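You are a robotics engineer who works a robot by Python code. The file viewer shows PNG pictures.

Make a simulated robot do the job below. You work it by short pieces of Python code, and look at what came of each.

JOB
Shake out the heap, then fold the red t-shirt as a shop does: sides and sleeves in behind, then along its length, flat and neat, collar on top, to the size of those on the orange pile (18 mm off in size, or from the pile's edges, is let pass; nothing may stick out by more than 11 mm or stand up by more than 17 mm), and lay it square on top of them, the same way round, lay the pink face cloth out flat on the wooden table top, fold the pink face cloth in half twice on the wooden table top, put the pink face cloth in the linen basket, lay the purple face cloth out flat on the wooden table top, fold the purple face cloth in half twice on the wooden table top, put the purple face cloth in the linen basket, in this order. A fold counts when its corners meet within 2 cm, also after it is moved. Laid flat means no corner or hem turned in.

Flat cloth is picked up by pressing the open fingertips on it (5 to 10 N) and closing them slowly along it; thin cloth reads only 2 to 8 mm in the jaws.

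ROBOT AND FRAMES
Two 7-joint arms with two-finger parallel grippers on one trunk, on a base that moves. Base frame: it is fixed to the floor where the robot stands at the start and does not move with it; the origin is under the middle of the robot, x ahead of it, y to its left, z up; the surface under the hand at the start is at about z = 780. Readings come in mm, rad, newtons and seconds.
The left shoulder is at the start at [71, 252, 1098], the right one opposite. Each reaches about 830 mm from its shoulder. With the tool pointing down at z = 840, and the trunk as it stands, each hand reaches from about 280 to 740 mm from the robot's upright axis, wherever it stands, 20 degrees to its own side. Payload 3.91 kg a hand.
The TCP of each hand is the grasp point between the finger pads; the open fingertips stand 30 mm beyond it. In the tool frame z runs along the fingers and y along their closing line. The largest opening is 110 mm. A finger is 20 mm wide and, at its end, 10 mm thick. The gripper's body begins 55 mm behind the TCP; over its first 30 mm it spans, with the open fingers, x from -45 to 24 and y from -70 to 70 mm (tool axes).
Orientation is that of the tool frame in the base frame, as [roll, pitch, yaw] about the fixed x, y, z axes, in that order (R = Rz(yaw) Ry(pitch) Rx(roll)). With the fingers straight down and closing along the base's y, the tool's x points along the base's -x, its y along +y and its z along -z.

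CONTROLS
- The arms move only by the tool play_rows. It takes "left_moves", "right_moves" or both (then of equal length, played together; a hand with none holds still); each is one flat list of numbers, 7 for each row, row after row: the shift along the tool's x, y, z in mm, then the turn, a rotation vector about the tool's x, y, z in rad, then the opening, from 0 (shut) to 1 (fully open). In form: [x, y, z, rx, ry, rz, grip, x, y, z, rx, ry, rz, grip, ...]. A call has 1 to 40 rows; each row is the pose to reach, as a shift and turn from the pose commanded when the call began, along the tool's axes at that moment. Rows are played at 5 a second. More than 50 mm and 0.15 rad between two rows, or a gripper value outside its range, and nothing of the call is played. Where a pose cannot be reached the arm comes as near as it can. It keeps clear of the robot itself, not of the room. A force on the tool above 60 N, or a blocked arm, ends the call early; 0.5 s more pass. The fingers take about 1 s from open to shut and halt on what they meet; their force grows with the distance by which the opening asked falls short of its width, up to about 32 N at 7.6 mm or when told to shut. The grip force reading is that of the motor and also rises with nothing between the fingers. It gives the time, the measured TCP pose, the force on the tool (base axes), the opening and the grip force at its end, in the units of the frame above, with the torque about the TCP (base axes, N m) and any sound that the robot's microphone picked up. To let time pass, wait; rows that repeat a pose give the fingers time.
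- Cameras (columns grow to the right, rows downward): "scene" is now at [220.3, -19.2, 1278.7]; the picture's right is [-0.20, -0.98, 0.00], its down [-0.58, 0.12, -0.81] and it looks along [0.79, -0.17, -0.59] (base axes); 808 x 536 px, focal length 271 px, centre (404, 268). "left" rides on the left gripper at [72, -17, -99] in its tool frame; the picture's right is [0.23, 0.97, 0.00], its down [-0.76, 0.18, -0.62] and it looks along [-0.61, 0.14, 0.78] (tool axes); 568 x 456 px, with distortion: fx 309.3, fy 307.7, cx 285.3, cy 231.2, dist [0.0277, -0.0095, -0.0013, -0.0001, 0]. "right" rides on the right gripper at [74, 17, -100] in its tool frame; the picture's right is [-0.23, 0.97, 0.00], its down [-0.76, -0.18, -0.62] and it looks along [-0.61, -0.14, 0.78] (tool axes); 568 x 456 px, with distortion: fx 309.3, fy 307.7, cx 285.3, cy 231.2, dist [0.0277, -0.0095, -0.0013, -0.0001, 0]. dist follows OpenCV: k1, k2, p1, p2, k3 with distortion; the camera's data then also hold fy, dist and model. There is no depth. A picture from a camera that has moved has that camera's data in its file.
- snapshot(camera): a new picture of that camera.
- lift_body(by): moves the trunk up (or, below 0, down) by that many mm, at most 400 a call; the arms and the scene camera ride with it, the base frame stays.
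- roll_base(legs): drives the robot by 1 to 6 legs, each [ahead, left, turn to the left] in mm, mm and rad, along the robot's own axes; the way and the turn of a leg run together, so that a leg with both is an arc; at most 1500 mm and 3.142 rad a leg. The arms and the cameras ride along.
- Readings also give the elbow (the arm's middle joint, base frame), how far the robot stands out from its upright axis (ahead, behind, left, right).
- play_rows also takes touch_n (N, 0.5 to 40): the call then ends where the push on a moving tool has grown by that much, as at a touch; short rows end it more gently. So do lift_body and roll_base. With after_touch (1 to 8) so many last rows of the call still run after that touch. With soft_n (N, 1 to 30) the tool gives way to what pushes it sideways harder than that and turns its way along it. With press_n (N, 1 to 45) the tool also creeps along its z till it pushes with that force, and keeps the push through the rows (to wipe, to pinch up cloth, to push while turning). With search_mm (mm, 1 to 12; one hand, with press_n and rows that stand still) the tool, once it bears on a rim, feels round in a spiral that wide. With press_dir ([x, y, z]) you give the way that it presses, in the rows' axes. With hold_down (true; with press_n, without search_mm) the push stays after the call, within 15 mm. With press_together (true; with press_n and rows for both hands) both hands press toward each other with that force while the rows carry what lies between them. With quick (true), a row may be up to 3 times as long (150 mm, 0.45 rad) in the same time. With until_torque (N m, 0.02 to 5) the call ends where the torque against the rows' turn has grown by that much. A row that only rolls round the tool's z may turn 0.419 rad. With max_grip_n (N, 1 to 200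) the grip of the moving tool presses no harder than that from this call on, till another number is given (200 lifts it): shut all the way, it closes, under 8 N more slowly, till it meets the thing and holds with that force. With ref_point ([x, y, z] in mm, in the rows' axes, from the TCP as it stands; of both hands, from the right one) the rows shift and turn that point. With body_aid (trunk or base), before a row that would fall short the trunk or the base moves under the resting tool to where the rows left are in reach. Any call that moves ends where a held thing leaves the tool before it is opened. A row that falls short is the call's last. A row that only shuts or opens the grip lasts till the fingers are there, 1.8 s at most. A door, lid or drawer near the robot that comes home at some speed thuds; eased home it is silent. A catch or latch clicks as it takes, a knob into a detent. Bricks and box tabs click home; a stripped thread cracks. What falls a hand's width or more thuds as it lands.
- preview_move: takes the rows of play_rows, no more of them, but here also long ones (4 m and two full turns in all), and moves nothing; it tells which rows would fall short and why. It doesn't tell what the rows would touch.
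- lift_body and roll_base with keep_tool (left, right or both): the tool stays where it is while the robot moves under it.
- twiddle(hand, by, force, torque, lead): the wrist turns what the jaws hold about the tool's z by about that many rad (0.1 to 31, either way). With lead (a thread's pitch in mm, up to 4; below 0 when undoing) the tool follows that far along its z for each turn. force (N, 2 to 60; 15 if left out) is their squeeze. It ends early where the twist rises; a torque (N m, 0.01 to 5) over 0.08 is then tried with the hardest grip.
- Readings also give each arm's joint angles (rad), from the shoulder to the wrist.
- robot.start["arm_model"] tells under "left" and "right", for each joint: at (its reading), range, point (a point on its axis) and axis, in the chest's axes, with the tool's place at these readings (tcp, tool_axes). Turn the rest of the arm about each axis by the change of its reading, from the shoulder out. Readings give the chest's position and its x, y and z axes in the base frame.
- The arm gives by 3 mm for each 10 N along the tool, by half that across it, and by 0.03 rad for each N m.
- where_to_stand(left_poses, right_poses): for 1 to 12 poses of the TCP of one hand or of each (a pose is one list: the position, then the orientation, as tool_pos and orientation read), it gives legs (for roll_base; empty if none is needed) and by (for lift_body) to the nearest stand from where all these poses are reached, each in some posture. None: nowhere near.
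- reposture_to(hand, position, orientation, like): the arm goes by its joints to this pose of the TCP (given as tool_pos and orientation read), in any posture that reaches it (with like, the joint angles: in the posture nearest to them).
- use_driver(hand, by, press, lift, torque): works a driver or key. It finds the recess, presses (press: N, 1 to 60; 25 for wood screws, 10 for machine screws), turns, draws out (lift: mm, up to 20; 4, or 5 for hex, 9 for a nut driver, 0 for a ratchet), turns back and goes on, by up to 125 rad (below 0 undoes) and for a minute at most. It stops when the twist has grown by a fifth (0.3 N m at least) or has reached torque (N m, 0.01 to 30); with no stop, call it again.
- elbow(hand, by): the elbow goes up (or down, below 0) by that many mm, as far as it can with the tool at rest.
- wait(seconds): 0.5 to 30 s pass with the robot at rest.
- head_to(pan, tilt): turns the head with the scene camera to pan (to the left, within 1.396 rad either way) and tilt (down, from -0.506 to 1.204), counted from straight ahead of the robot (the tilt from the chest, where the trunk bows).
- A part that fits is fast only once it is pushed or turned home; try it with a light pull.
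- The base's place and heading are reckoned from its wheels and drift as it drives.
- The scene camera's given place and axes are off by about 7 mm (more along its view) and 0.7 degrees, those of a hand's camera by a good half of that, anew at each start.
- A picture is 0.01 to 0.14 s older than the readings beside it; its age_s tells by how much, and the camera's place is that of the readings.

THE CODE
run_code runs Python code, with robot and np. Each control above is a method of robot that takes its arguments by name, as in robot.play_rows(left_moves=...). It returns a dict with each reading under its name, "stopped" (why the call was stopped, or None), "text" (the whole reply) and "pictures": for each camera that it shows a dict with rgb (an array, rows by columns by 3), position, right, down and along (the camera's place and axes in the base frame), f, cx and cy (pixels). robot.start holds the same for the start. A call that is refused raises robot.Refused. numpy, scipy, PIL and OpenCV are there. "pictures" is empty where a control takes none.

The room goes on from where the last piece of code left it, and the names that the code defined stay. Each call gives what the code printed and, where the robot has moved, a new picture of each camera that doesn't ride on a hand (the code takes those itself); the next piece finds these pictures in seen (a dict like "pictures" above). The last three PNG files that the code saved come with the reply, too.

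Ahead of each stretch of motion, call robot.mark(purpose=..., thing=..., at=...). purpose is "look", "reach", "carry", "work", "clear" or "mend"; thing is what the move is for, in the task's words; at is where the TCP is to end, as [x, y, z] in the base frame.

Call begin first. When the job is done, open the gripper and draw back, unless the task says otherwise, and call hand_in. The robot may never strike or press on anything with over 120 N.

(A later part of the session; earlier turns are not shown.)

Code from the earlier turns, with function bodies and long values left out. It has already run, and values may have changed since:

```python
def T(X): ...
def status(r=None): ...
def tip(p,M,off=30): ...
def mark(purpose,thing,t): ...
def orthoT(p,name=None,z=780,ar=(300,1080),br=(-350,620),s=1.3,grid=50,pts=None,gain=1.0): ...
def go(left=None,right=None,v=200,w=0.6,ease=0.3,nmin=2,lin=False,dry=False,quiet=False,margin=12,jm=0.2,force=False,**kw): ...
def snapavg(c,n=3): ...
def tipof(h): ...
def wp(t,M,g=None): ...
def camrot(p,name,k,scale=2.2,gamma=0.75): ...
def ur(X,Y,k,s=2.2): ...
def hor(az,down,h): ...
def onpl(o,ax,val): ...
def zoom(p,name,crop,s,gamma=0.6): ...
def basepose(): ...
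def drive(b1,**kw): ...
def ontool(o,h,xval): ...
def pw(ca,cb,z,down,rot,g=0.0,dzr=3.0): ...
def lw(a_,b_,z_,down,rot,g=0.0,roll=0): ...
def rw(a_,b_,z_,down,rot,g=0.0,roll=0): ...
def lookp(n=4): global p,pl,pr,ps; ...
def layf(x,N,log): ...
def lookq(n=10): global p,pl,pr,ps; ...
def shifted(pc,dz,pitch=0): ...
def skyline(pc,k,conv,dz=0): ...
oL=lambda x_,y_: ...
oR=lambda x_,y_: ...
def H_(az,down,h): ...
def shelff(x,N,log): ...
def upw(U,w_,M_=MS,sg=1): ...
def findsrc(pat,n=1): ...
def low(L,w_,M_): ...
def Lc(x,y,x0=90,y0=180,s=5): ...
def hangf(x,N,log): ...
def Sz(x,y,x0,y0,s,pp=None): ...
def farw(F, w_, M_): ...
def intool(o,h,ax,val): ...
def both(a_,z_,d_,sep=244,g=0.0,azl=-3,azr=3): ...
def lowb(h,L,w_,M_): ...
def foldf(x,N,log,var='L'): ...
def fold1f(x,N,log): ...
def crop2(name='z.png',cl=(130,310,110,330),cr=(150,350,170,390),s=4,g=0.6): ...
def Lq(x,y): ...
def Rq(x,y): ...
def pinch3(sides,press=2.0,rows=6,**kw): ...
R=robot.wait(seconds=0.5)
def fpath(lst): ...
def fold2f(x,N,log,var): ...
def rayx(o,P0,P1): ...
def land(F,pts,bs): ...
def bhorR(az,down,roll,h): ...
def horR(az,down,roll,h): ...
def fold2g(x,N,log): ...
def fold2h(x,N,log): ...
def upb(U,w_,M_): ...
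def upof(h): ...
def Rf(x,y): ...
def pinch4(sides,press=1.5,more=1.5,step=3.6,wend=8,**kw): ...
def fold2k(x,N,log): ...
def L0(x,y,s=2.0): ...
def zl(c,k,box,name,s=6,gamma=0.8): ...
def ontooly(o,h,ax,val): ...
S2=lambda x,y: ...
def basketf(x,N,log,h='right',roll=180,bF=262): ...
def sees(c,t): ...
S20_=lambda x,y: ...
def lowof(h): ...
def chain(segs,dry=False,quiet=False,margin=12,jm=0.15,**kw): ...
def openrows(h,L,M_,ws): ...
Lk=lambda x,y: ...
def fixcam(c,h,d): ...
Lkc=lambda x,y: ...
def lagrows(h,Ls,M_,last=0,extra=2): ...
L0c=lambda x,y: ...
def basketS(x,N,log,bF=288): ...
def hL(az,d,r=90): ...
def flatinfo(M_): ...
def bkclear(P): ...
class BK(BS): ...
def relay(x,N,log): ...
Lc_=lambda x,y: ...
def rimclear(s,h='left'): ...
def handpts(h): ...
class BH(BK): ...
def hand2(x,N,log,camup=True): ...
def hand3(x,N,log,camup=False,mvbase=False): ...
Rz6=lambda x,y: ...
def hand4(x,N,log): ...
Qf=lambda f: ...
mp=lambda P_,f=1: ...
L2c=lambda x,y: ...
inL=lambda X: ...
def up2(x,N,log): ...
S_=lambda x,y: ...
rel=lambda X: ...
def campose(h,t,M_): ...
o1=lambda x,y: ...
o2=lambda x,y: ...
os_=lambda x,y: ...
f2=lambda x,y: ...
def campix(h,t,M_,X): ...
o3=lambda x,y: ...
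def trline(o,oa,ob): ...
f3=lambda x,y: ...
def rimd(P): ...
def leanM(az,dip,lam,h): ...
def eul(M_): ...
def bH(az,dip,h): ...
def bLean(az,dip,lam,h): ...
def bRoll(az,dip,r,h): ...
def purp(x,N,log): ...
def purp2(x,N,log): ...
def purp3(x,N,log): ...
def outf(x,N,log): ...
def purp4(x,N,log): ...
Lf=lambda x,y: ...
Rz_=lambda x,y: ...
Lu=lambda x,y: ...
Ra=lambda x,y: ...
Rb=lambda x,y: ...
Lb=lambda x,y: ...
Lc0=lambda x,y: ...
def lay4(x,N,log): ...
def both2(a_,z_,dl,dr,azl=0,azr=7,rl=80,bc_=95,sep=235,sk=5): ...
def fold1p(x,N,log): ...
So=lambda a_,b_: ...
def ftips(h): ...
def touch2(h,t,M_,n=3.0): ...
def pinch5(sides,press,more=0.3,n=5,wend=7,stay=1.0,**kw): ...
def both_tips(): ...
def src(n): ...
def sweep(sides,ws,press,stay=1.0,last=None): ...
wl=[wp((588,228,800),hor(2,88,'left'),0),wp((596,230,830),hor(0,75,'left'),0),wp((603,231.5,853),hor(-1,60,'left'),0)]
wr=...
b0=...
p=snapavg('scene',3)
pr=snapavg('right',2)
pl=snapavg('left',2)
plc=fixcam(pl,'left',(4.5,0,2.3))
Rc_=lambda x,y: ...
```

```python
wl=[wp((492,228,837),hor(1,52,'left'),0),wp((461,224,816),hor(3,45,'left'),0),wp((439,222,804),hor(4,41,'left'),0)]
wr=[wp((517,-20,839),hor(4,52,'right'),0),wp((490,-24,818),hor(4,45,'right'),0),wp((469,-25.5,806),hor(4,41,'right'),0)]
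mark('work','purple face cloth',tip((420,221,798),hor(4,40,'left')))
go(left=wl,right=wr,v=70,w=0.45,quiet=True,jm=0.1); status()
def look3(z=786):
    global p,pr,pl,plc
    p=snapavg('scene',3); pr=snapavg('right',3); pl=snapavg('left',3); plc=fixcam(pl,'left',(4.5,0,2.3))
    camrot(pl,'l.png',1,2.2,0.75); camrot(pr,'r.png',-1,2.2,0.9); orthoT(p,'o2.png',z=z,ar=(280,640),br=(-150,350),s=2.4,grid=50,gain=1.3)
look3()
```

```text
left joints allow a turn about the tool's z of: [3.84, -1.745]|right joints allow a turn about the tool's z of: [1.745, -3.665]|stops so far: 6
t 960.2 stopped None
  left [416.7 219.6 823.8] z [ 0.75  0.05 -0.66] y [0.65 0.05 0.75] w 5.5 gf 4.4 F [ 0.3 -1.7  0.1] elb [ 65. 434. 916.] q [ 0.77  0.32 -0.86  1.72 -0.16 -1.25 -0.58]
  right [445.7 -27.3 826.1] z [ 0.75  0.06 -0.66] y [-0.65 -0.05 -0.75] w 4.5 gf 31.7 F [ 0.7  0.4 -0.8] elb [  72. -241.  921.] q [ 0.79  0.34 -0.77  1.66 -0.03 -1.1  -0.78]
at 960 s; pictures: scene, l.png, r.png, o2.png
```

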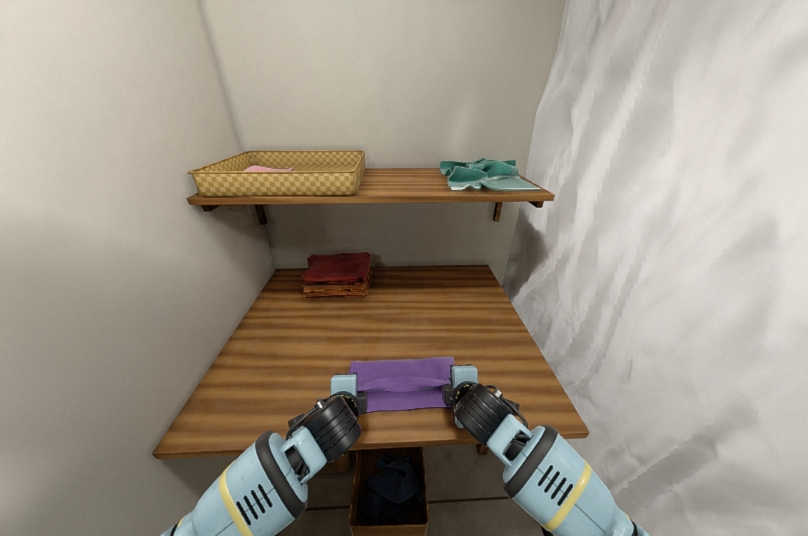

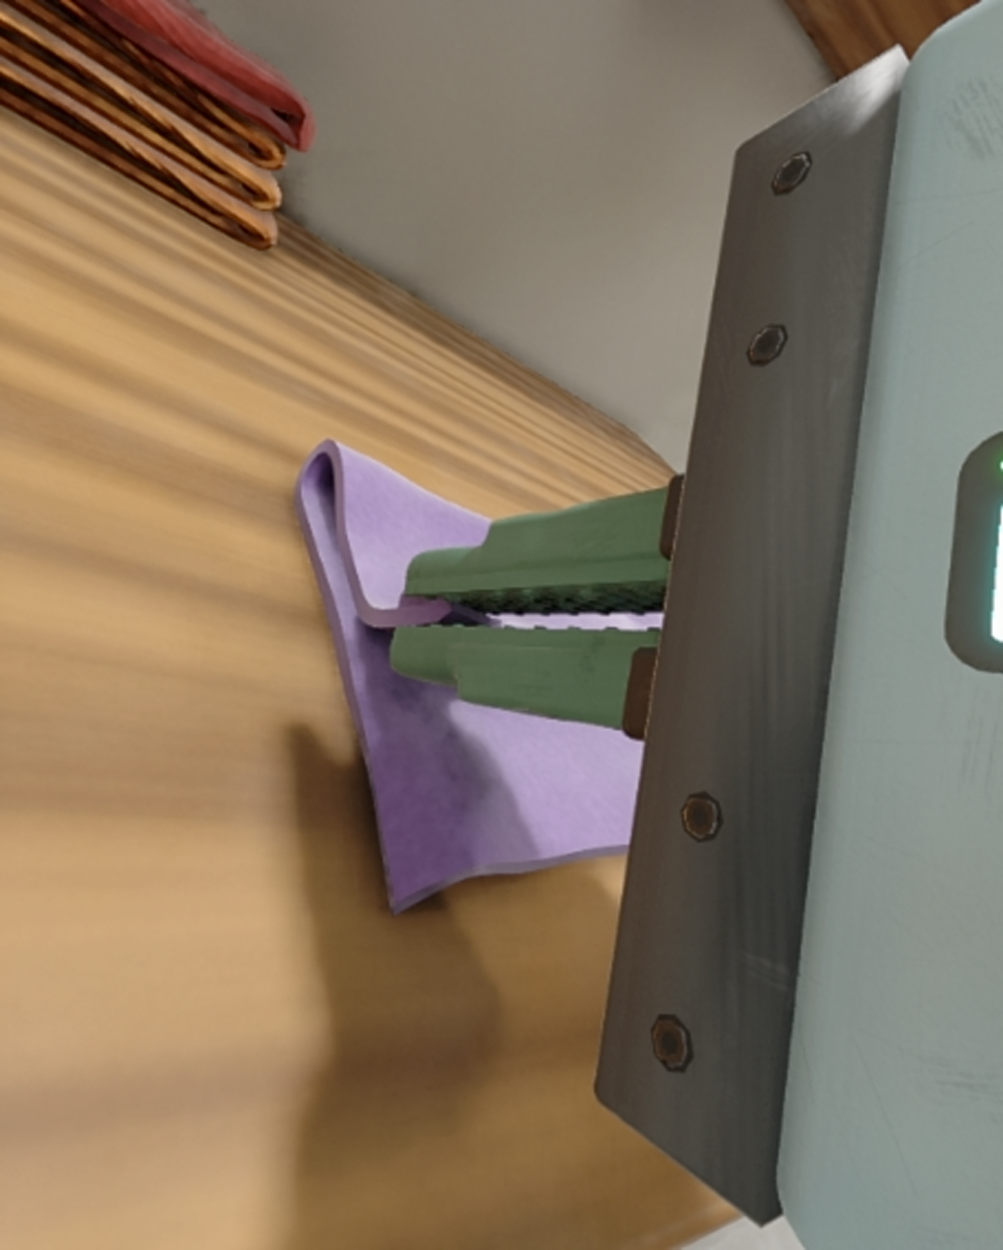

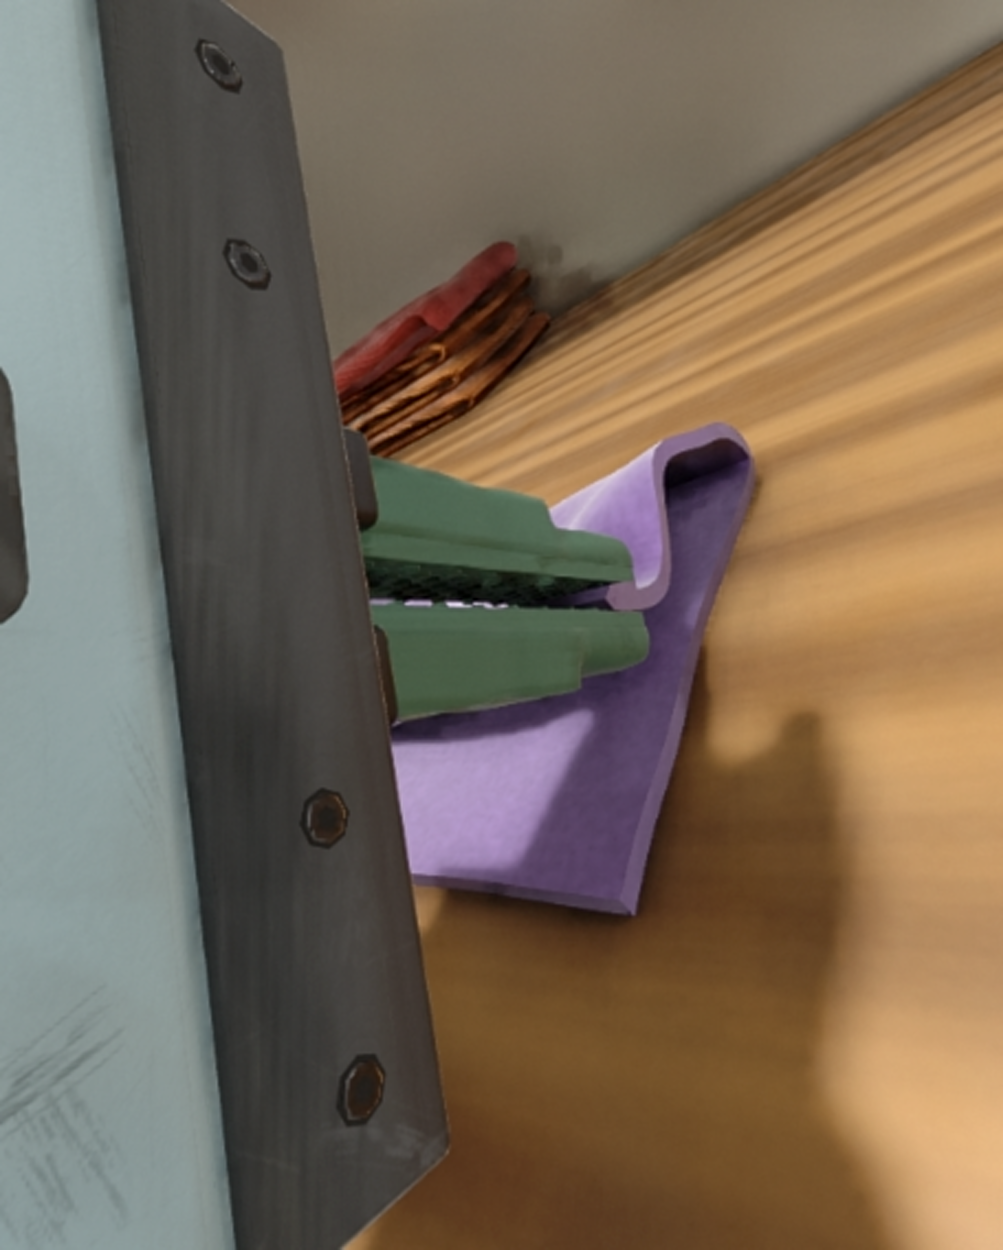

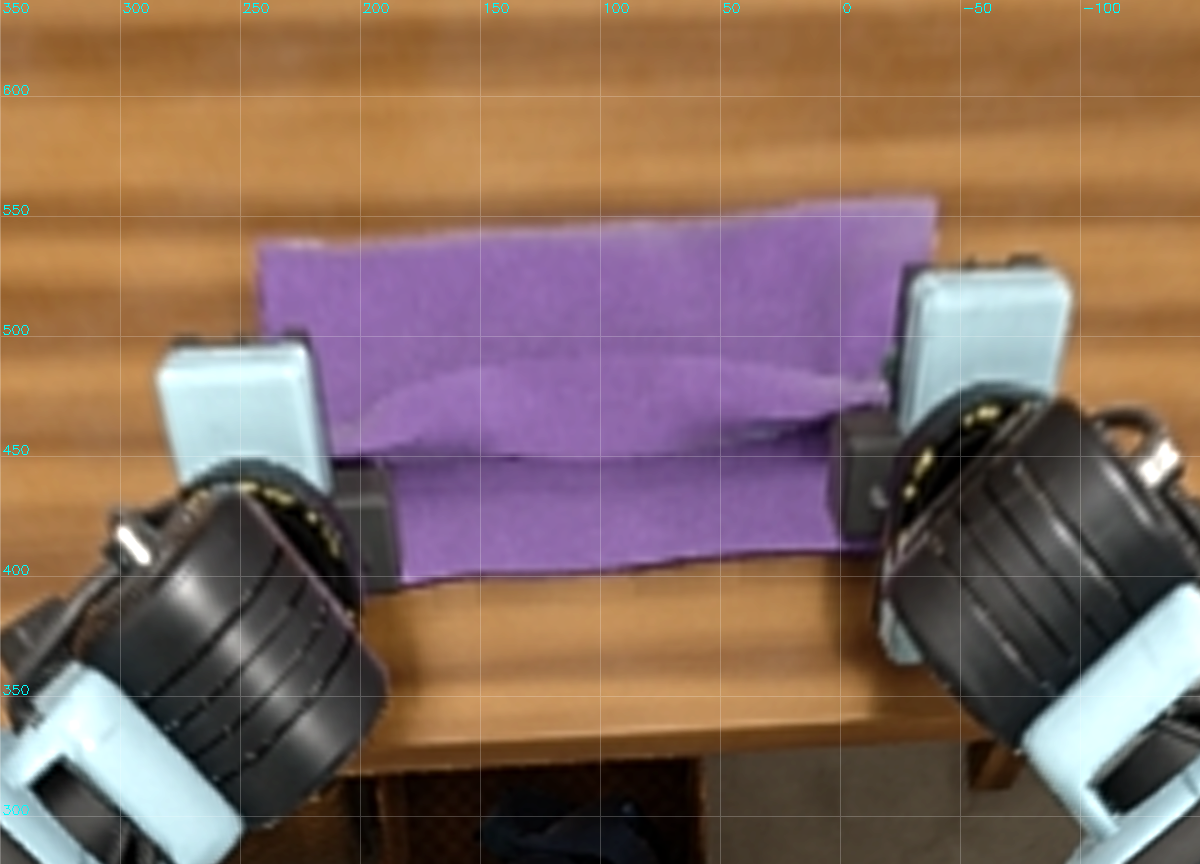

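```python
p=snapavg('scene',10); zoom(p,'z.png',(340,345,470,420),10,0.8)
NLq=onpl(Lc_(396,908),2,783); NRq=onpl(Rc_(628,906),2,786); print(NLq,NRq)
print([onpl(Lc_(*q_),1,b_)[[0,2]].tolist() for q_,b_ in [((298,490),243),((310,458),243),((330,443),243),((337,510),241),((362,610),238),((376,621),237),((400,615),236),((443,610),236)]])
print([onpl(Rc_(*q_),1,b_)[[0,2]].tolist() for q_,b_ in [((748,490),-39),((748,455),-39),((720,430),-39),((662,452),-39),((665,530),-39),((660,590),-39),((645,603),-39),((612,597),-39)]])
print(onpl(Lc_(300,490),2,783),onpl(Rc_(748,490),2,786),T(p['position']))
```

```text
[379.1 233.8 783. ] [415.2 -41.3 786. ]
[[511.4, 786.6], [515.3, 796.0], [504.3, 807.1], [478.8, 800.7], [441.7, 797.6], [435.1, 800.3], [429.4, 807.2], [416.5, 819.3]]
[[542.9, 786.3], [554.3, 791.3], [543.3, 805.8], [506.6, 820.3], [490.3, 809.5], [475.9, 803.9], [468.6, 806.5], [460.1, 815.1]]
[519.6 240.2 783. ] [543.4 -38.8 786. ] [  40.57   96.76 1391.28]
at 960 s; pictures: z.png
```

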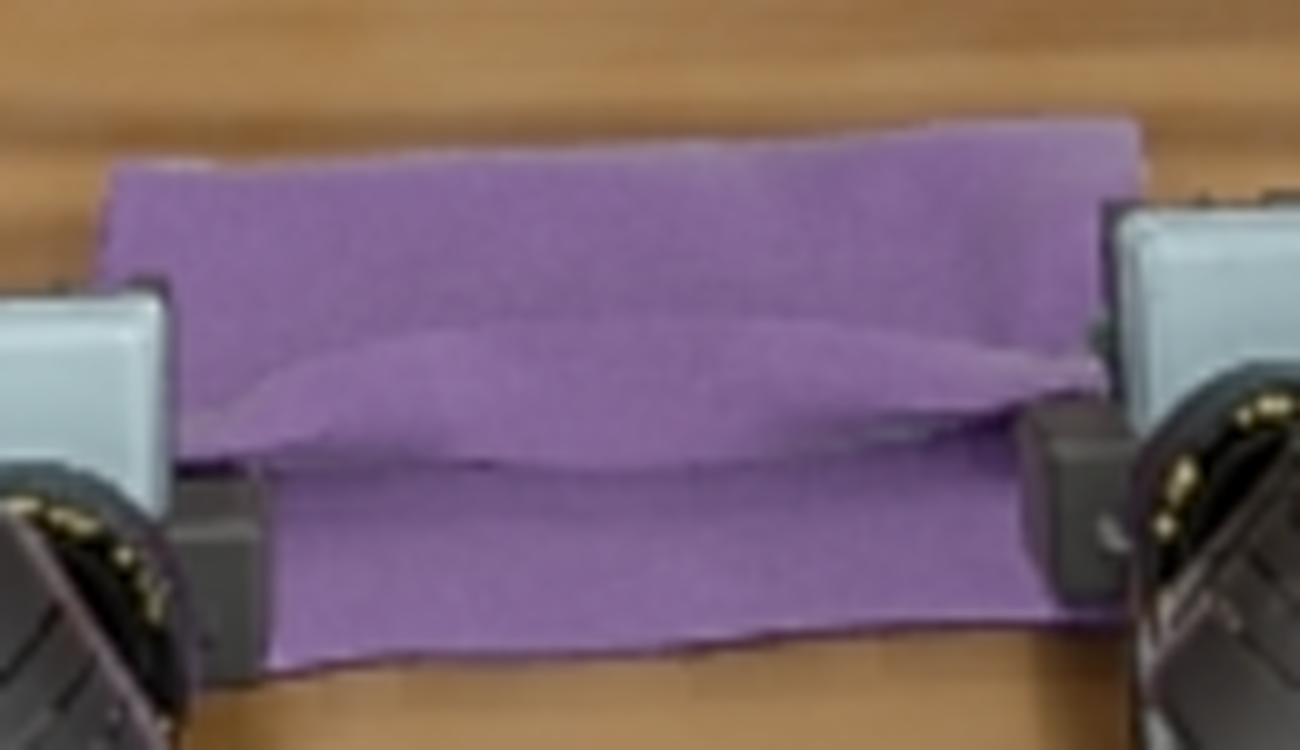

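```python
wl=[wp((428,223,803),hor(4,40,'left'),0),wp((417,223,800),hor(5,40,'left'),0)]
wr=[wp((461,-28.5,805),hor(4,40,'right'),0),wp((453,-29,802),hor(4,40,'right'),0)]
go(left=wl,right=wr,v=35,w=0.45,quiet=True,jm=0.1); status()
look3(); p=snapavg('scene',8); zoom(p,'z.png',(340,345,470,430),10,0.8); camrot(pl,'l.png',1,2.2,0.75); camrot(pr,'r.png',-1,2.2,0.9)
```

```text
left joints allow a turn about the tool's z of: [3.84, -1.745]|right joints allow a turn about the tool's z of: [1.745, -3.665]|stops so far: 6
t 961.5 stopped None
  left [394.5 220.6 819.2] z [ 0.76  0.06 -0.64] y [0.64 0.06 0.76] w 5.8 gf 4.7 F [-0.  -2.1  0.2] elb [ 48. 439. 909.] q [ 0.72  0.33 -0.87  1.78 -0.22 -1.27 -0.54]
  right [429.8 -30.6 821.3] z [ 0.76  0.06 -0.65] y [-0.64 -0.05 -0.76] w 4.5 gf 31.9 F [ 0.5  0.8 -0.9] elb [  58. -249.  916.] q [ 0.74  0.36 -0.77  1.71 -0.06 -1.1  -0.76]
at 962 s; pictures: scene, z.png, l.png, r.png
```

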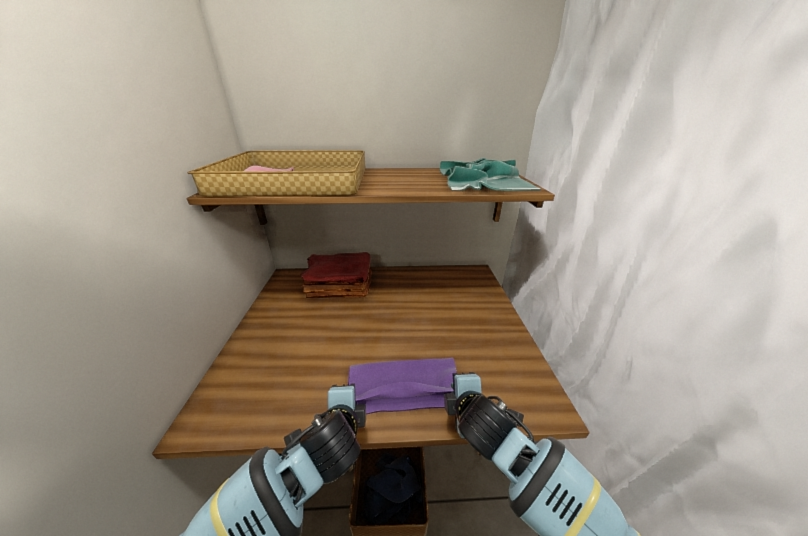

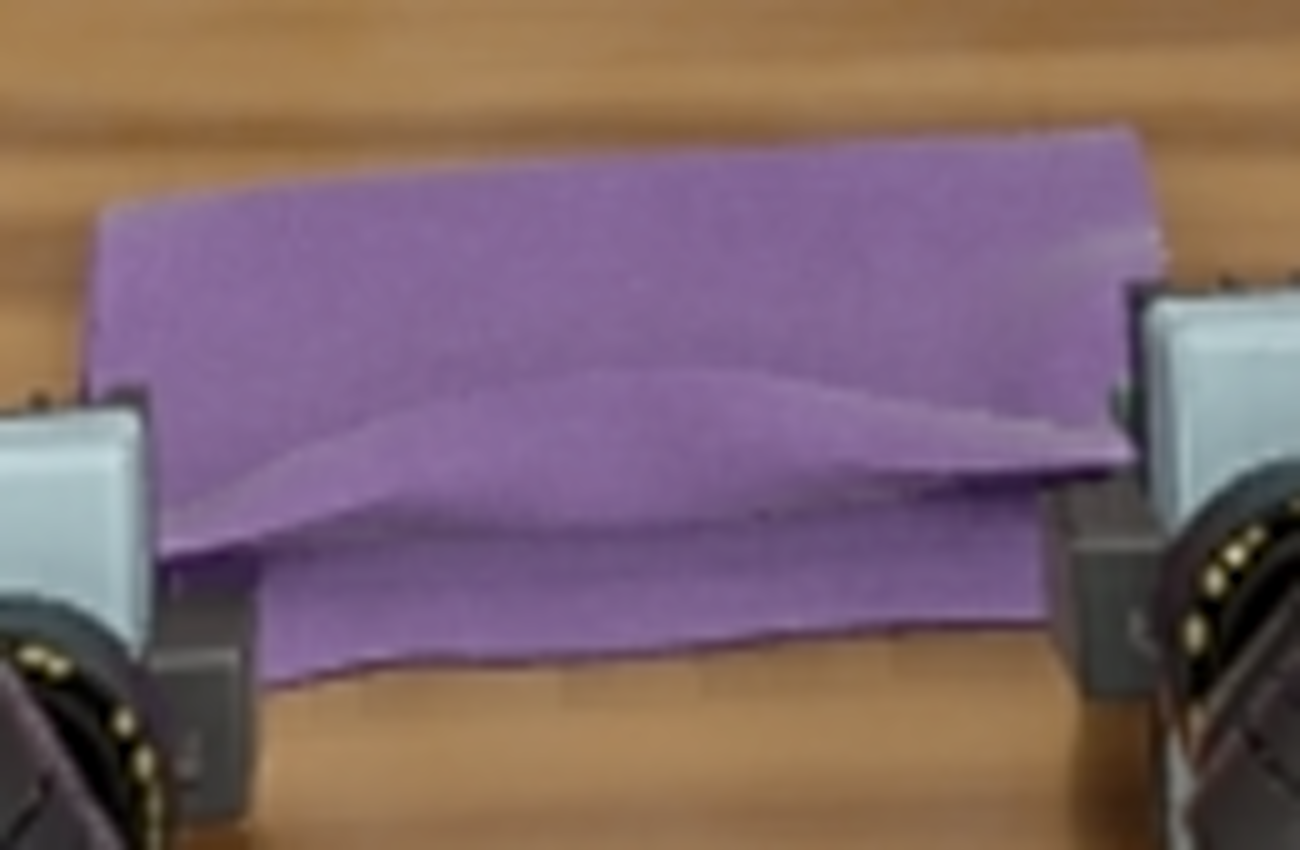

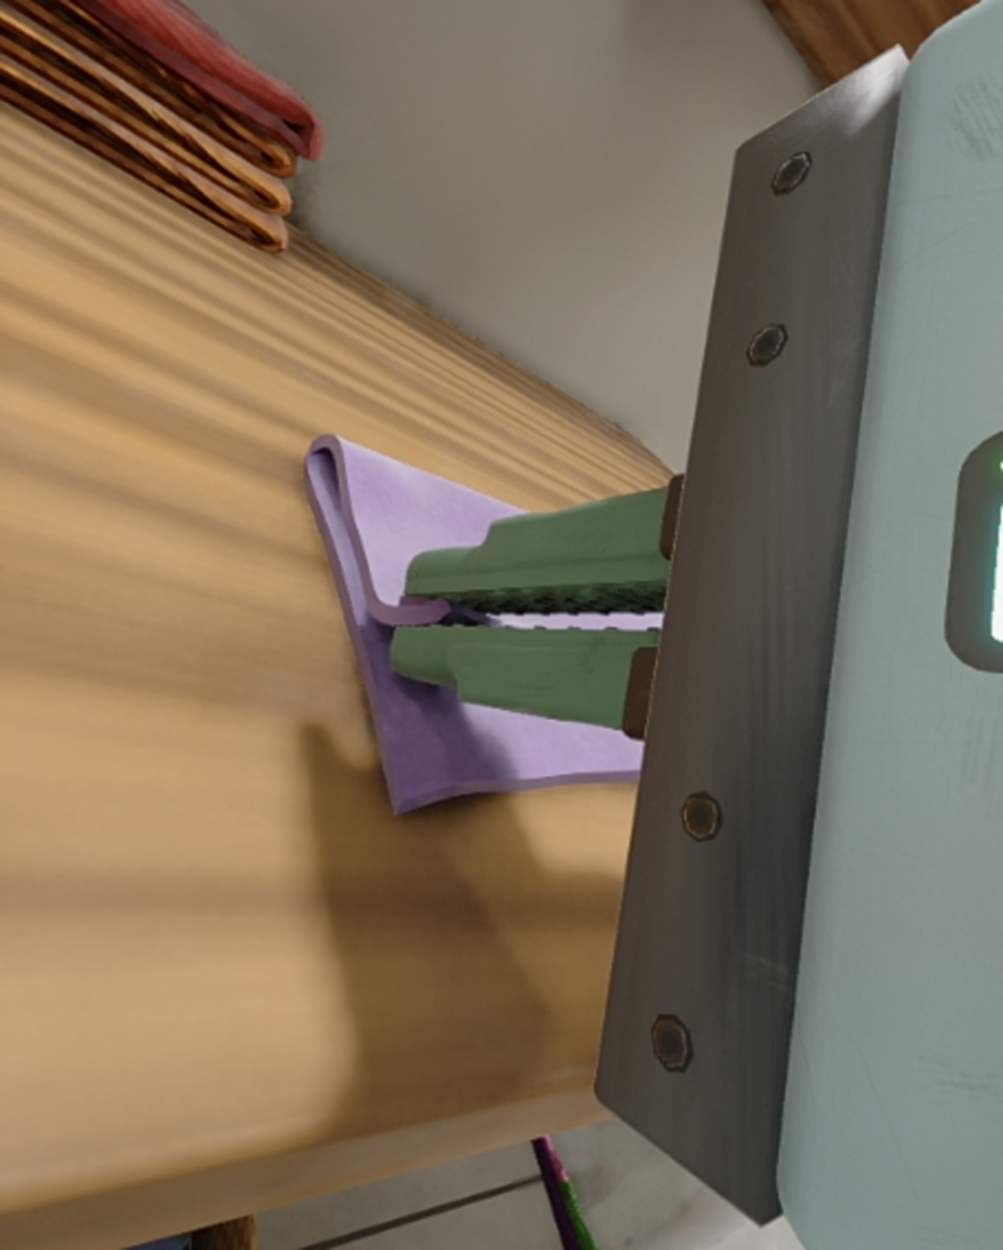

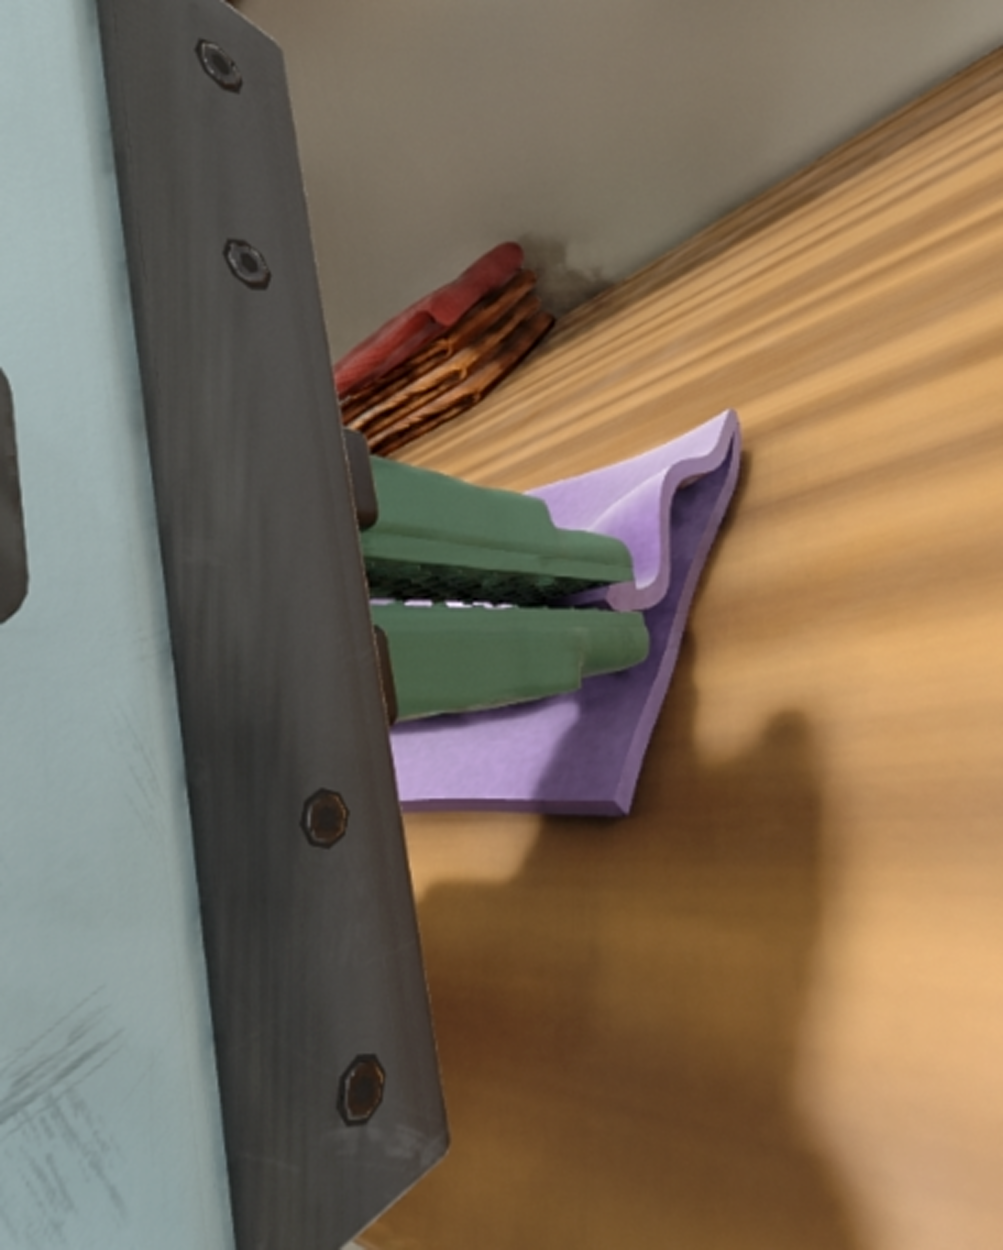

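```python
mark('mend','purple face cloth',tip((420,227,813),hor(5,40,'left')))
go(left=[wp((421,227,813),hor(5,38,'left'),0)],right=[wp((450,-33,815),hor(4,38,'right'),0)],v=30,w=0.45,nmin=3,quiet=True,jm=0.1); status()
look3(); p=snapavg('scene',8); zoom(p,'z.png',(340,345,470,430),10,0.8); camrot(pl,'l.png',1,2.2,0.75); camrot(pr,'r.png',-1,2.2,0.9)
```

```text
left joints allow a turn about the tool's z of: [3.84, -1.745]|right joints allow a turn about the tool's z of: [1.745, -3.84]|stops so far: 6
t 962.8 stopped None
  left [397.7 223.6 832.3] z [ 0.78  0.06 -0.62] y [0.61 0.06 0.79] w 5.5 gf 4.5 F [ 0.1 -4.5  0. ] elb [ 49. 443. 911.] q [ 0.72  0.34 -0.86  1.8  -0.24 -1.27 -0.54]
  right [426.  -34.5 833.4] z [ 0.79  0.05 -0.62] y [-0.61 -0.04 -0.79] w 4.5 gf 32.4 F [ 0.6  2.9 -1.1] elb [  54. -254.  915.] q [ 0.72  0.38 -0.76  1.76 -0.09 -1.1  -0.74]
at 963 s; pictures: scene, z.png, l.png, r.png
```

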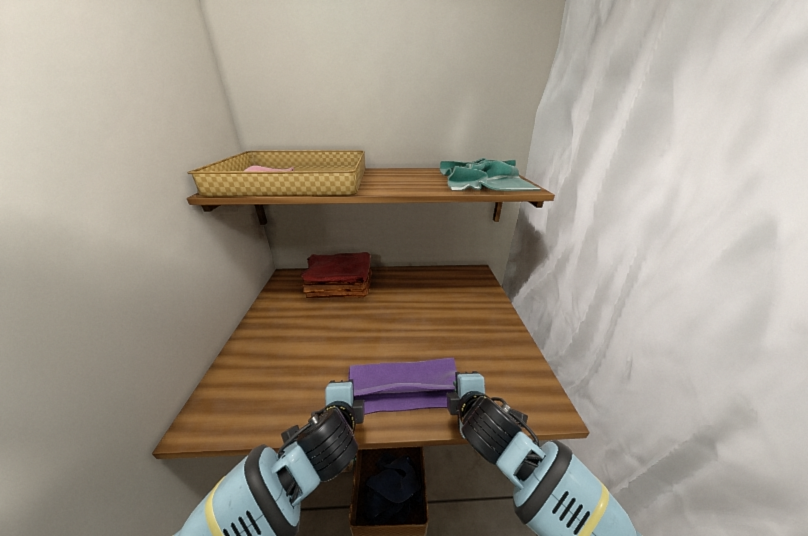

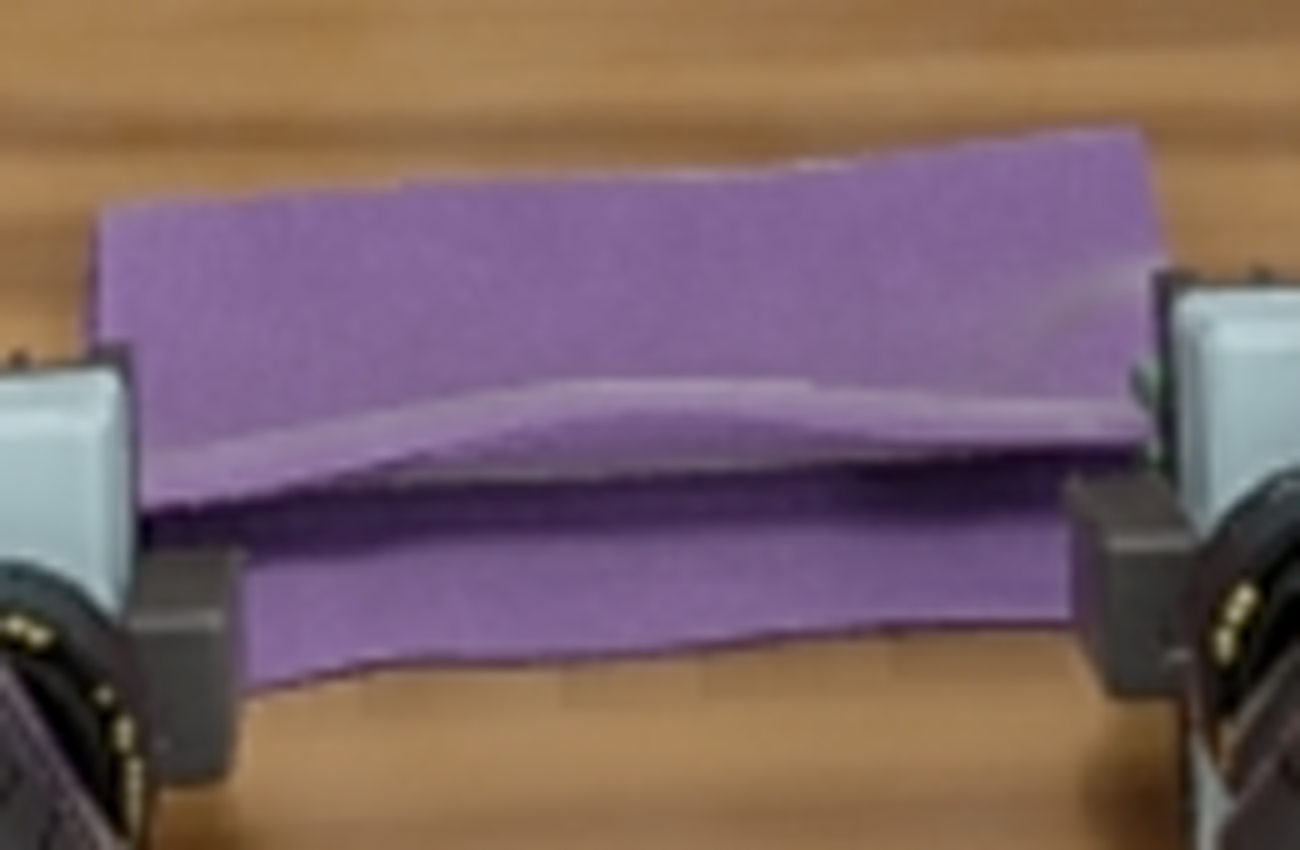

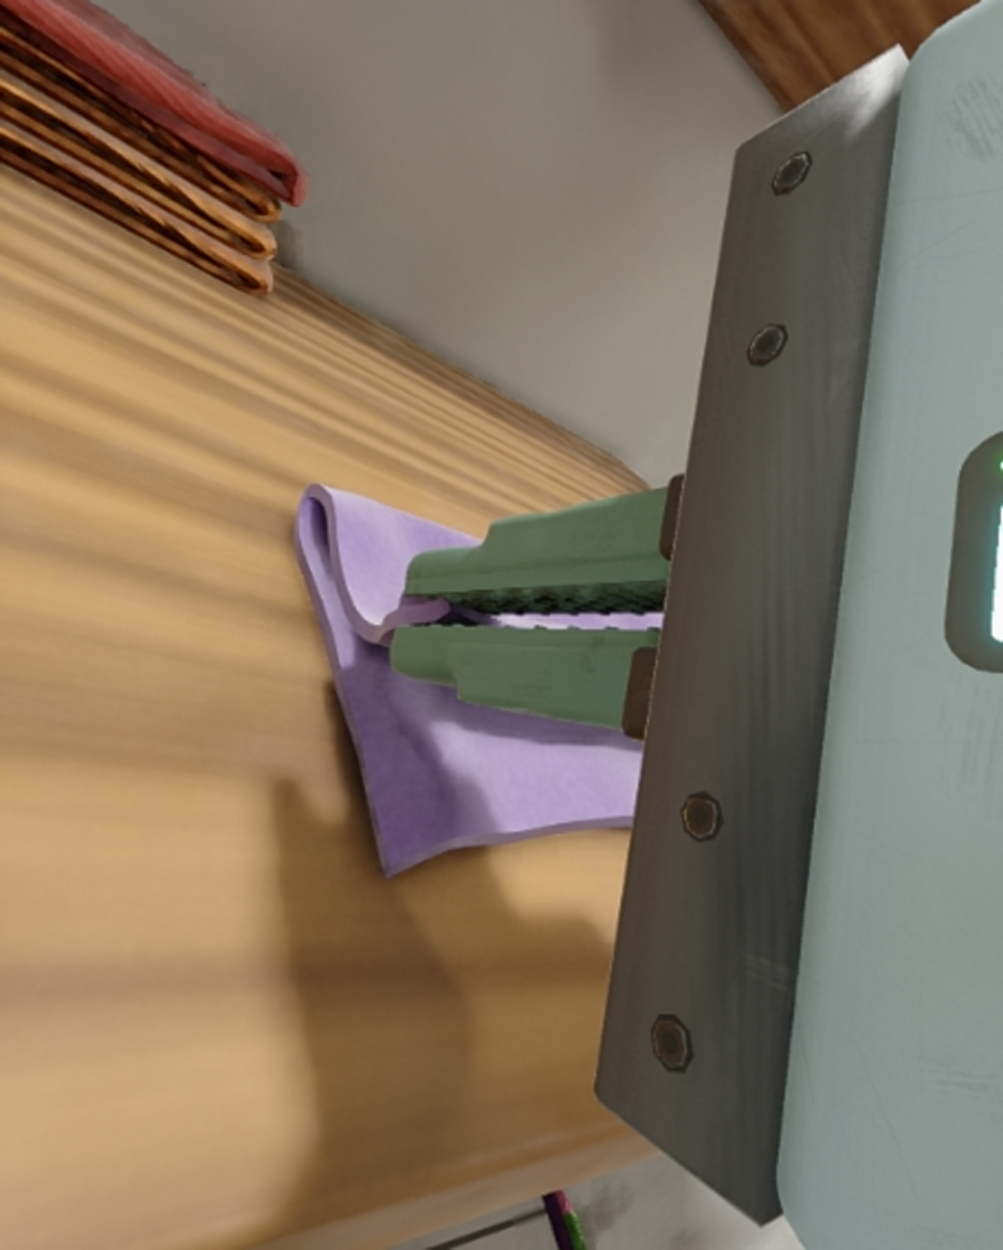

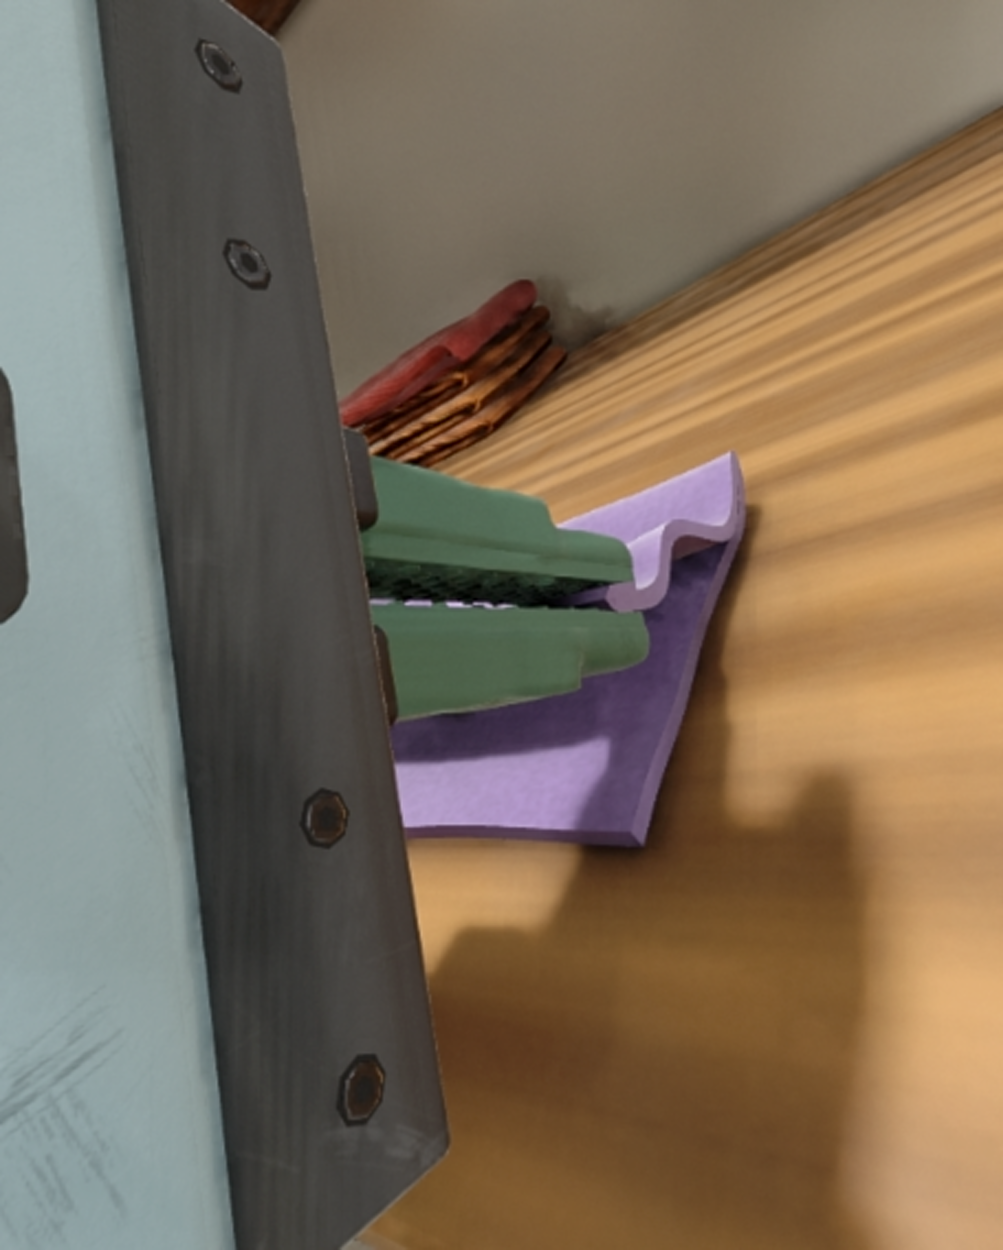

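```python
Ml=hor(5,40,'left'); Mr=hor(4,40,'right')
mark('work','purple face cloth',tip((417,225,793),Ml))
go(left=[wp((417,225.5,797),Ml,0)],right=[wp((450,-31.5,799.5),Mr,0)],v=35,w=0.45,nmin=3,quiet=True,jm=0.1)
touch2('left',(417,225.5,786),Ml,2.0); touch2('right',(450,-31.5,788),Mr,2.0); status()
look3(); p=snapavg('scene',8); zoom(p,'z.png',(340,345,470,430),10,0.8); camrot(pl,'l.png',1,2.2,0.75); camrot(pr,'r.png',-1,2.2,0.9)
```

```text
left joints allow a turn about the tool's z of: [3.84, -1.745]|right joints allow a turn about the tool's z of: [1.745, -3.665]|stops so far: 6
left joints allow a turn about the tool's z of: [3.84, -1.745]|stops so far: 6|stopped in row 3 (left hand): the force on the tool changed by as much as was asked; the commanded pose now lies on the row's line, as far along as the tool got
left touch at [416.79 224.52 795.82] F [-0.1 -3.1  1.9] True 5.5
right joints allow a turn about the tool's z of: [1.745, -3.84]|stops so far: 6|stopped in row 3 (right hand): the force on the tool changed by as much as was asked; the commanded pose now lies on the row's line, as far along as the tool got
right touch at [448.52 -30.9  796.82] F [0.2 1.3 1.4] True 4.5
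t 966.3 stopped stopped in row 3 (right hand): the force on the tool changed by as much as was asked; the commanded pose now lies on the row's line, as far along as the tool got
  left [393.6 222.4 815.5] z [ 0.77  0.06 -0.64] y [0.63 0.06 0.77] w 5.5 gf 4.6 F [ 0.5 -2.6  1.1] elb [ 44. 440. 908.] q [ 0.71  0.34 -0.87  1.77 -0.23 -1.25 -0.53]
  right [425.6 -32.5 816.1] z [ 0.77  0.06 -0.64] y [-0.64 -0.04 -0.77] w 4.5 gf 31.9 F [0.2 1.3 1.4] elb [  53. -250.  914.] q [ 0.72  0.36 -0.77  1.72 -0.08 -1.08 -0.74]
at 966 s; pictures: scene, z.png, l.png, r.png
```

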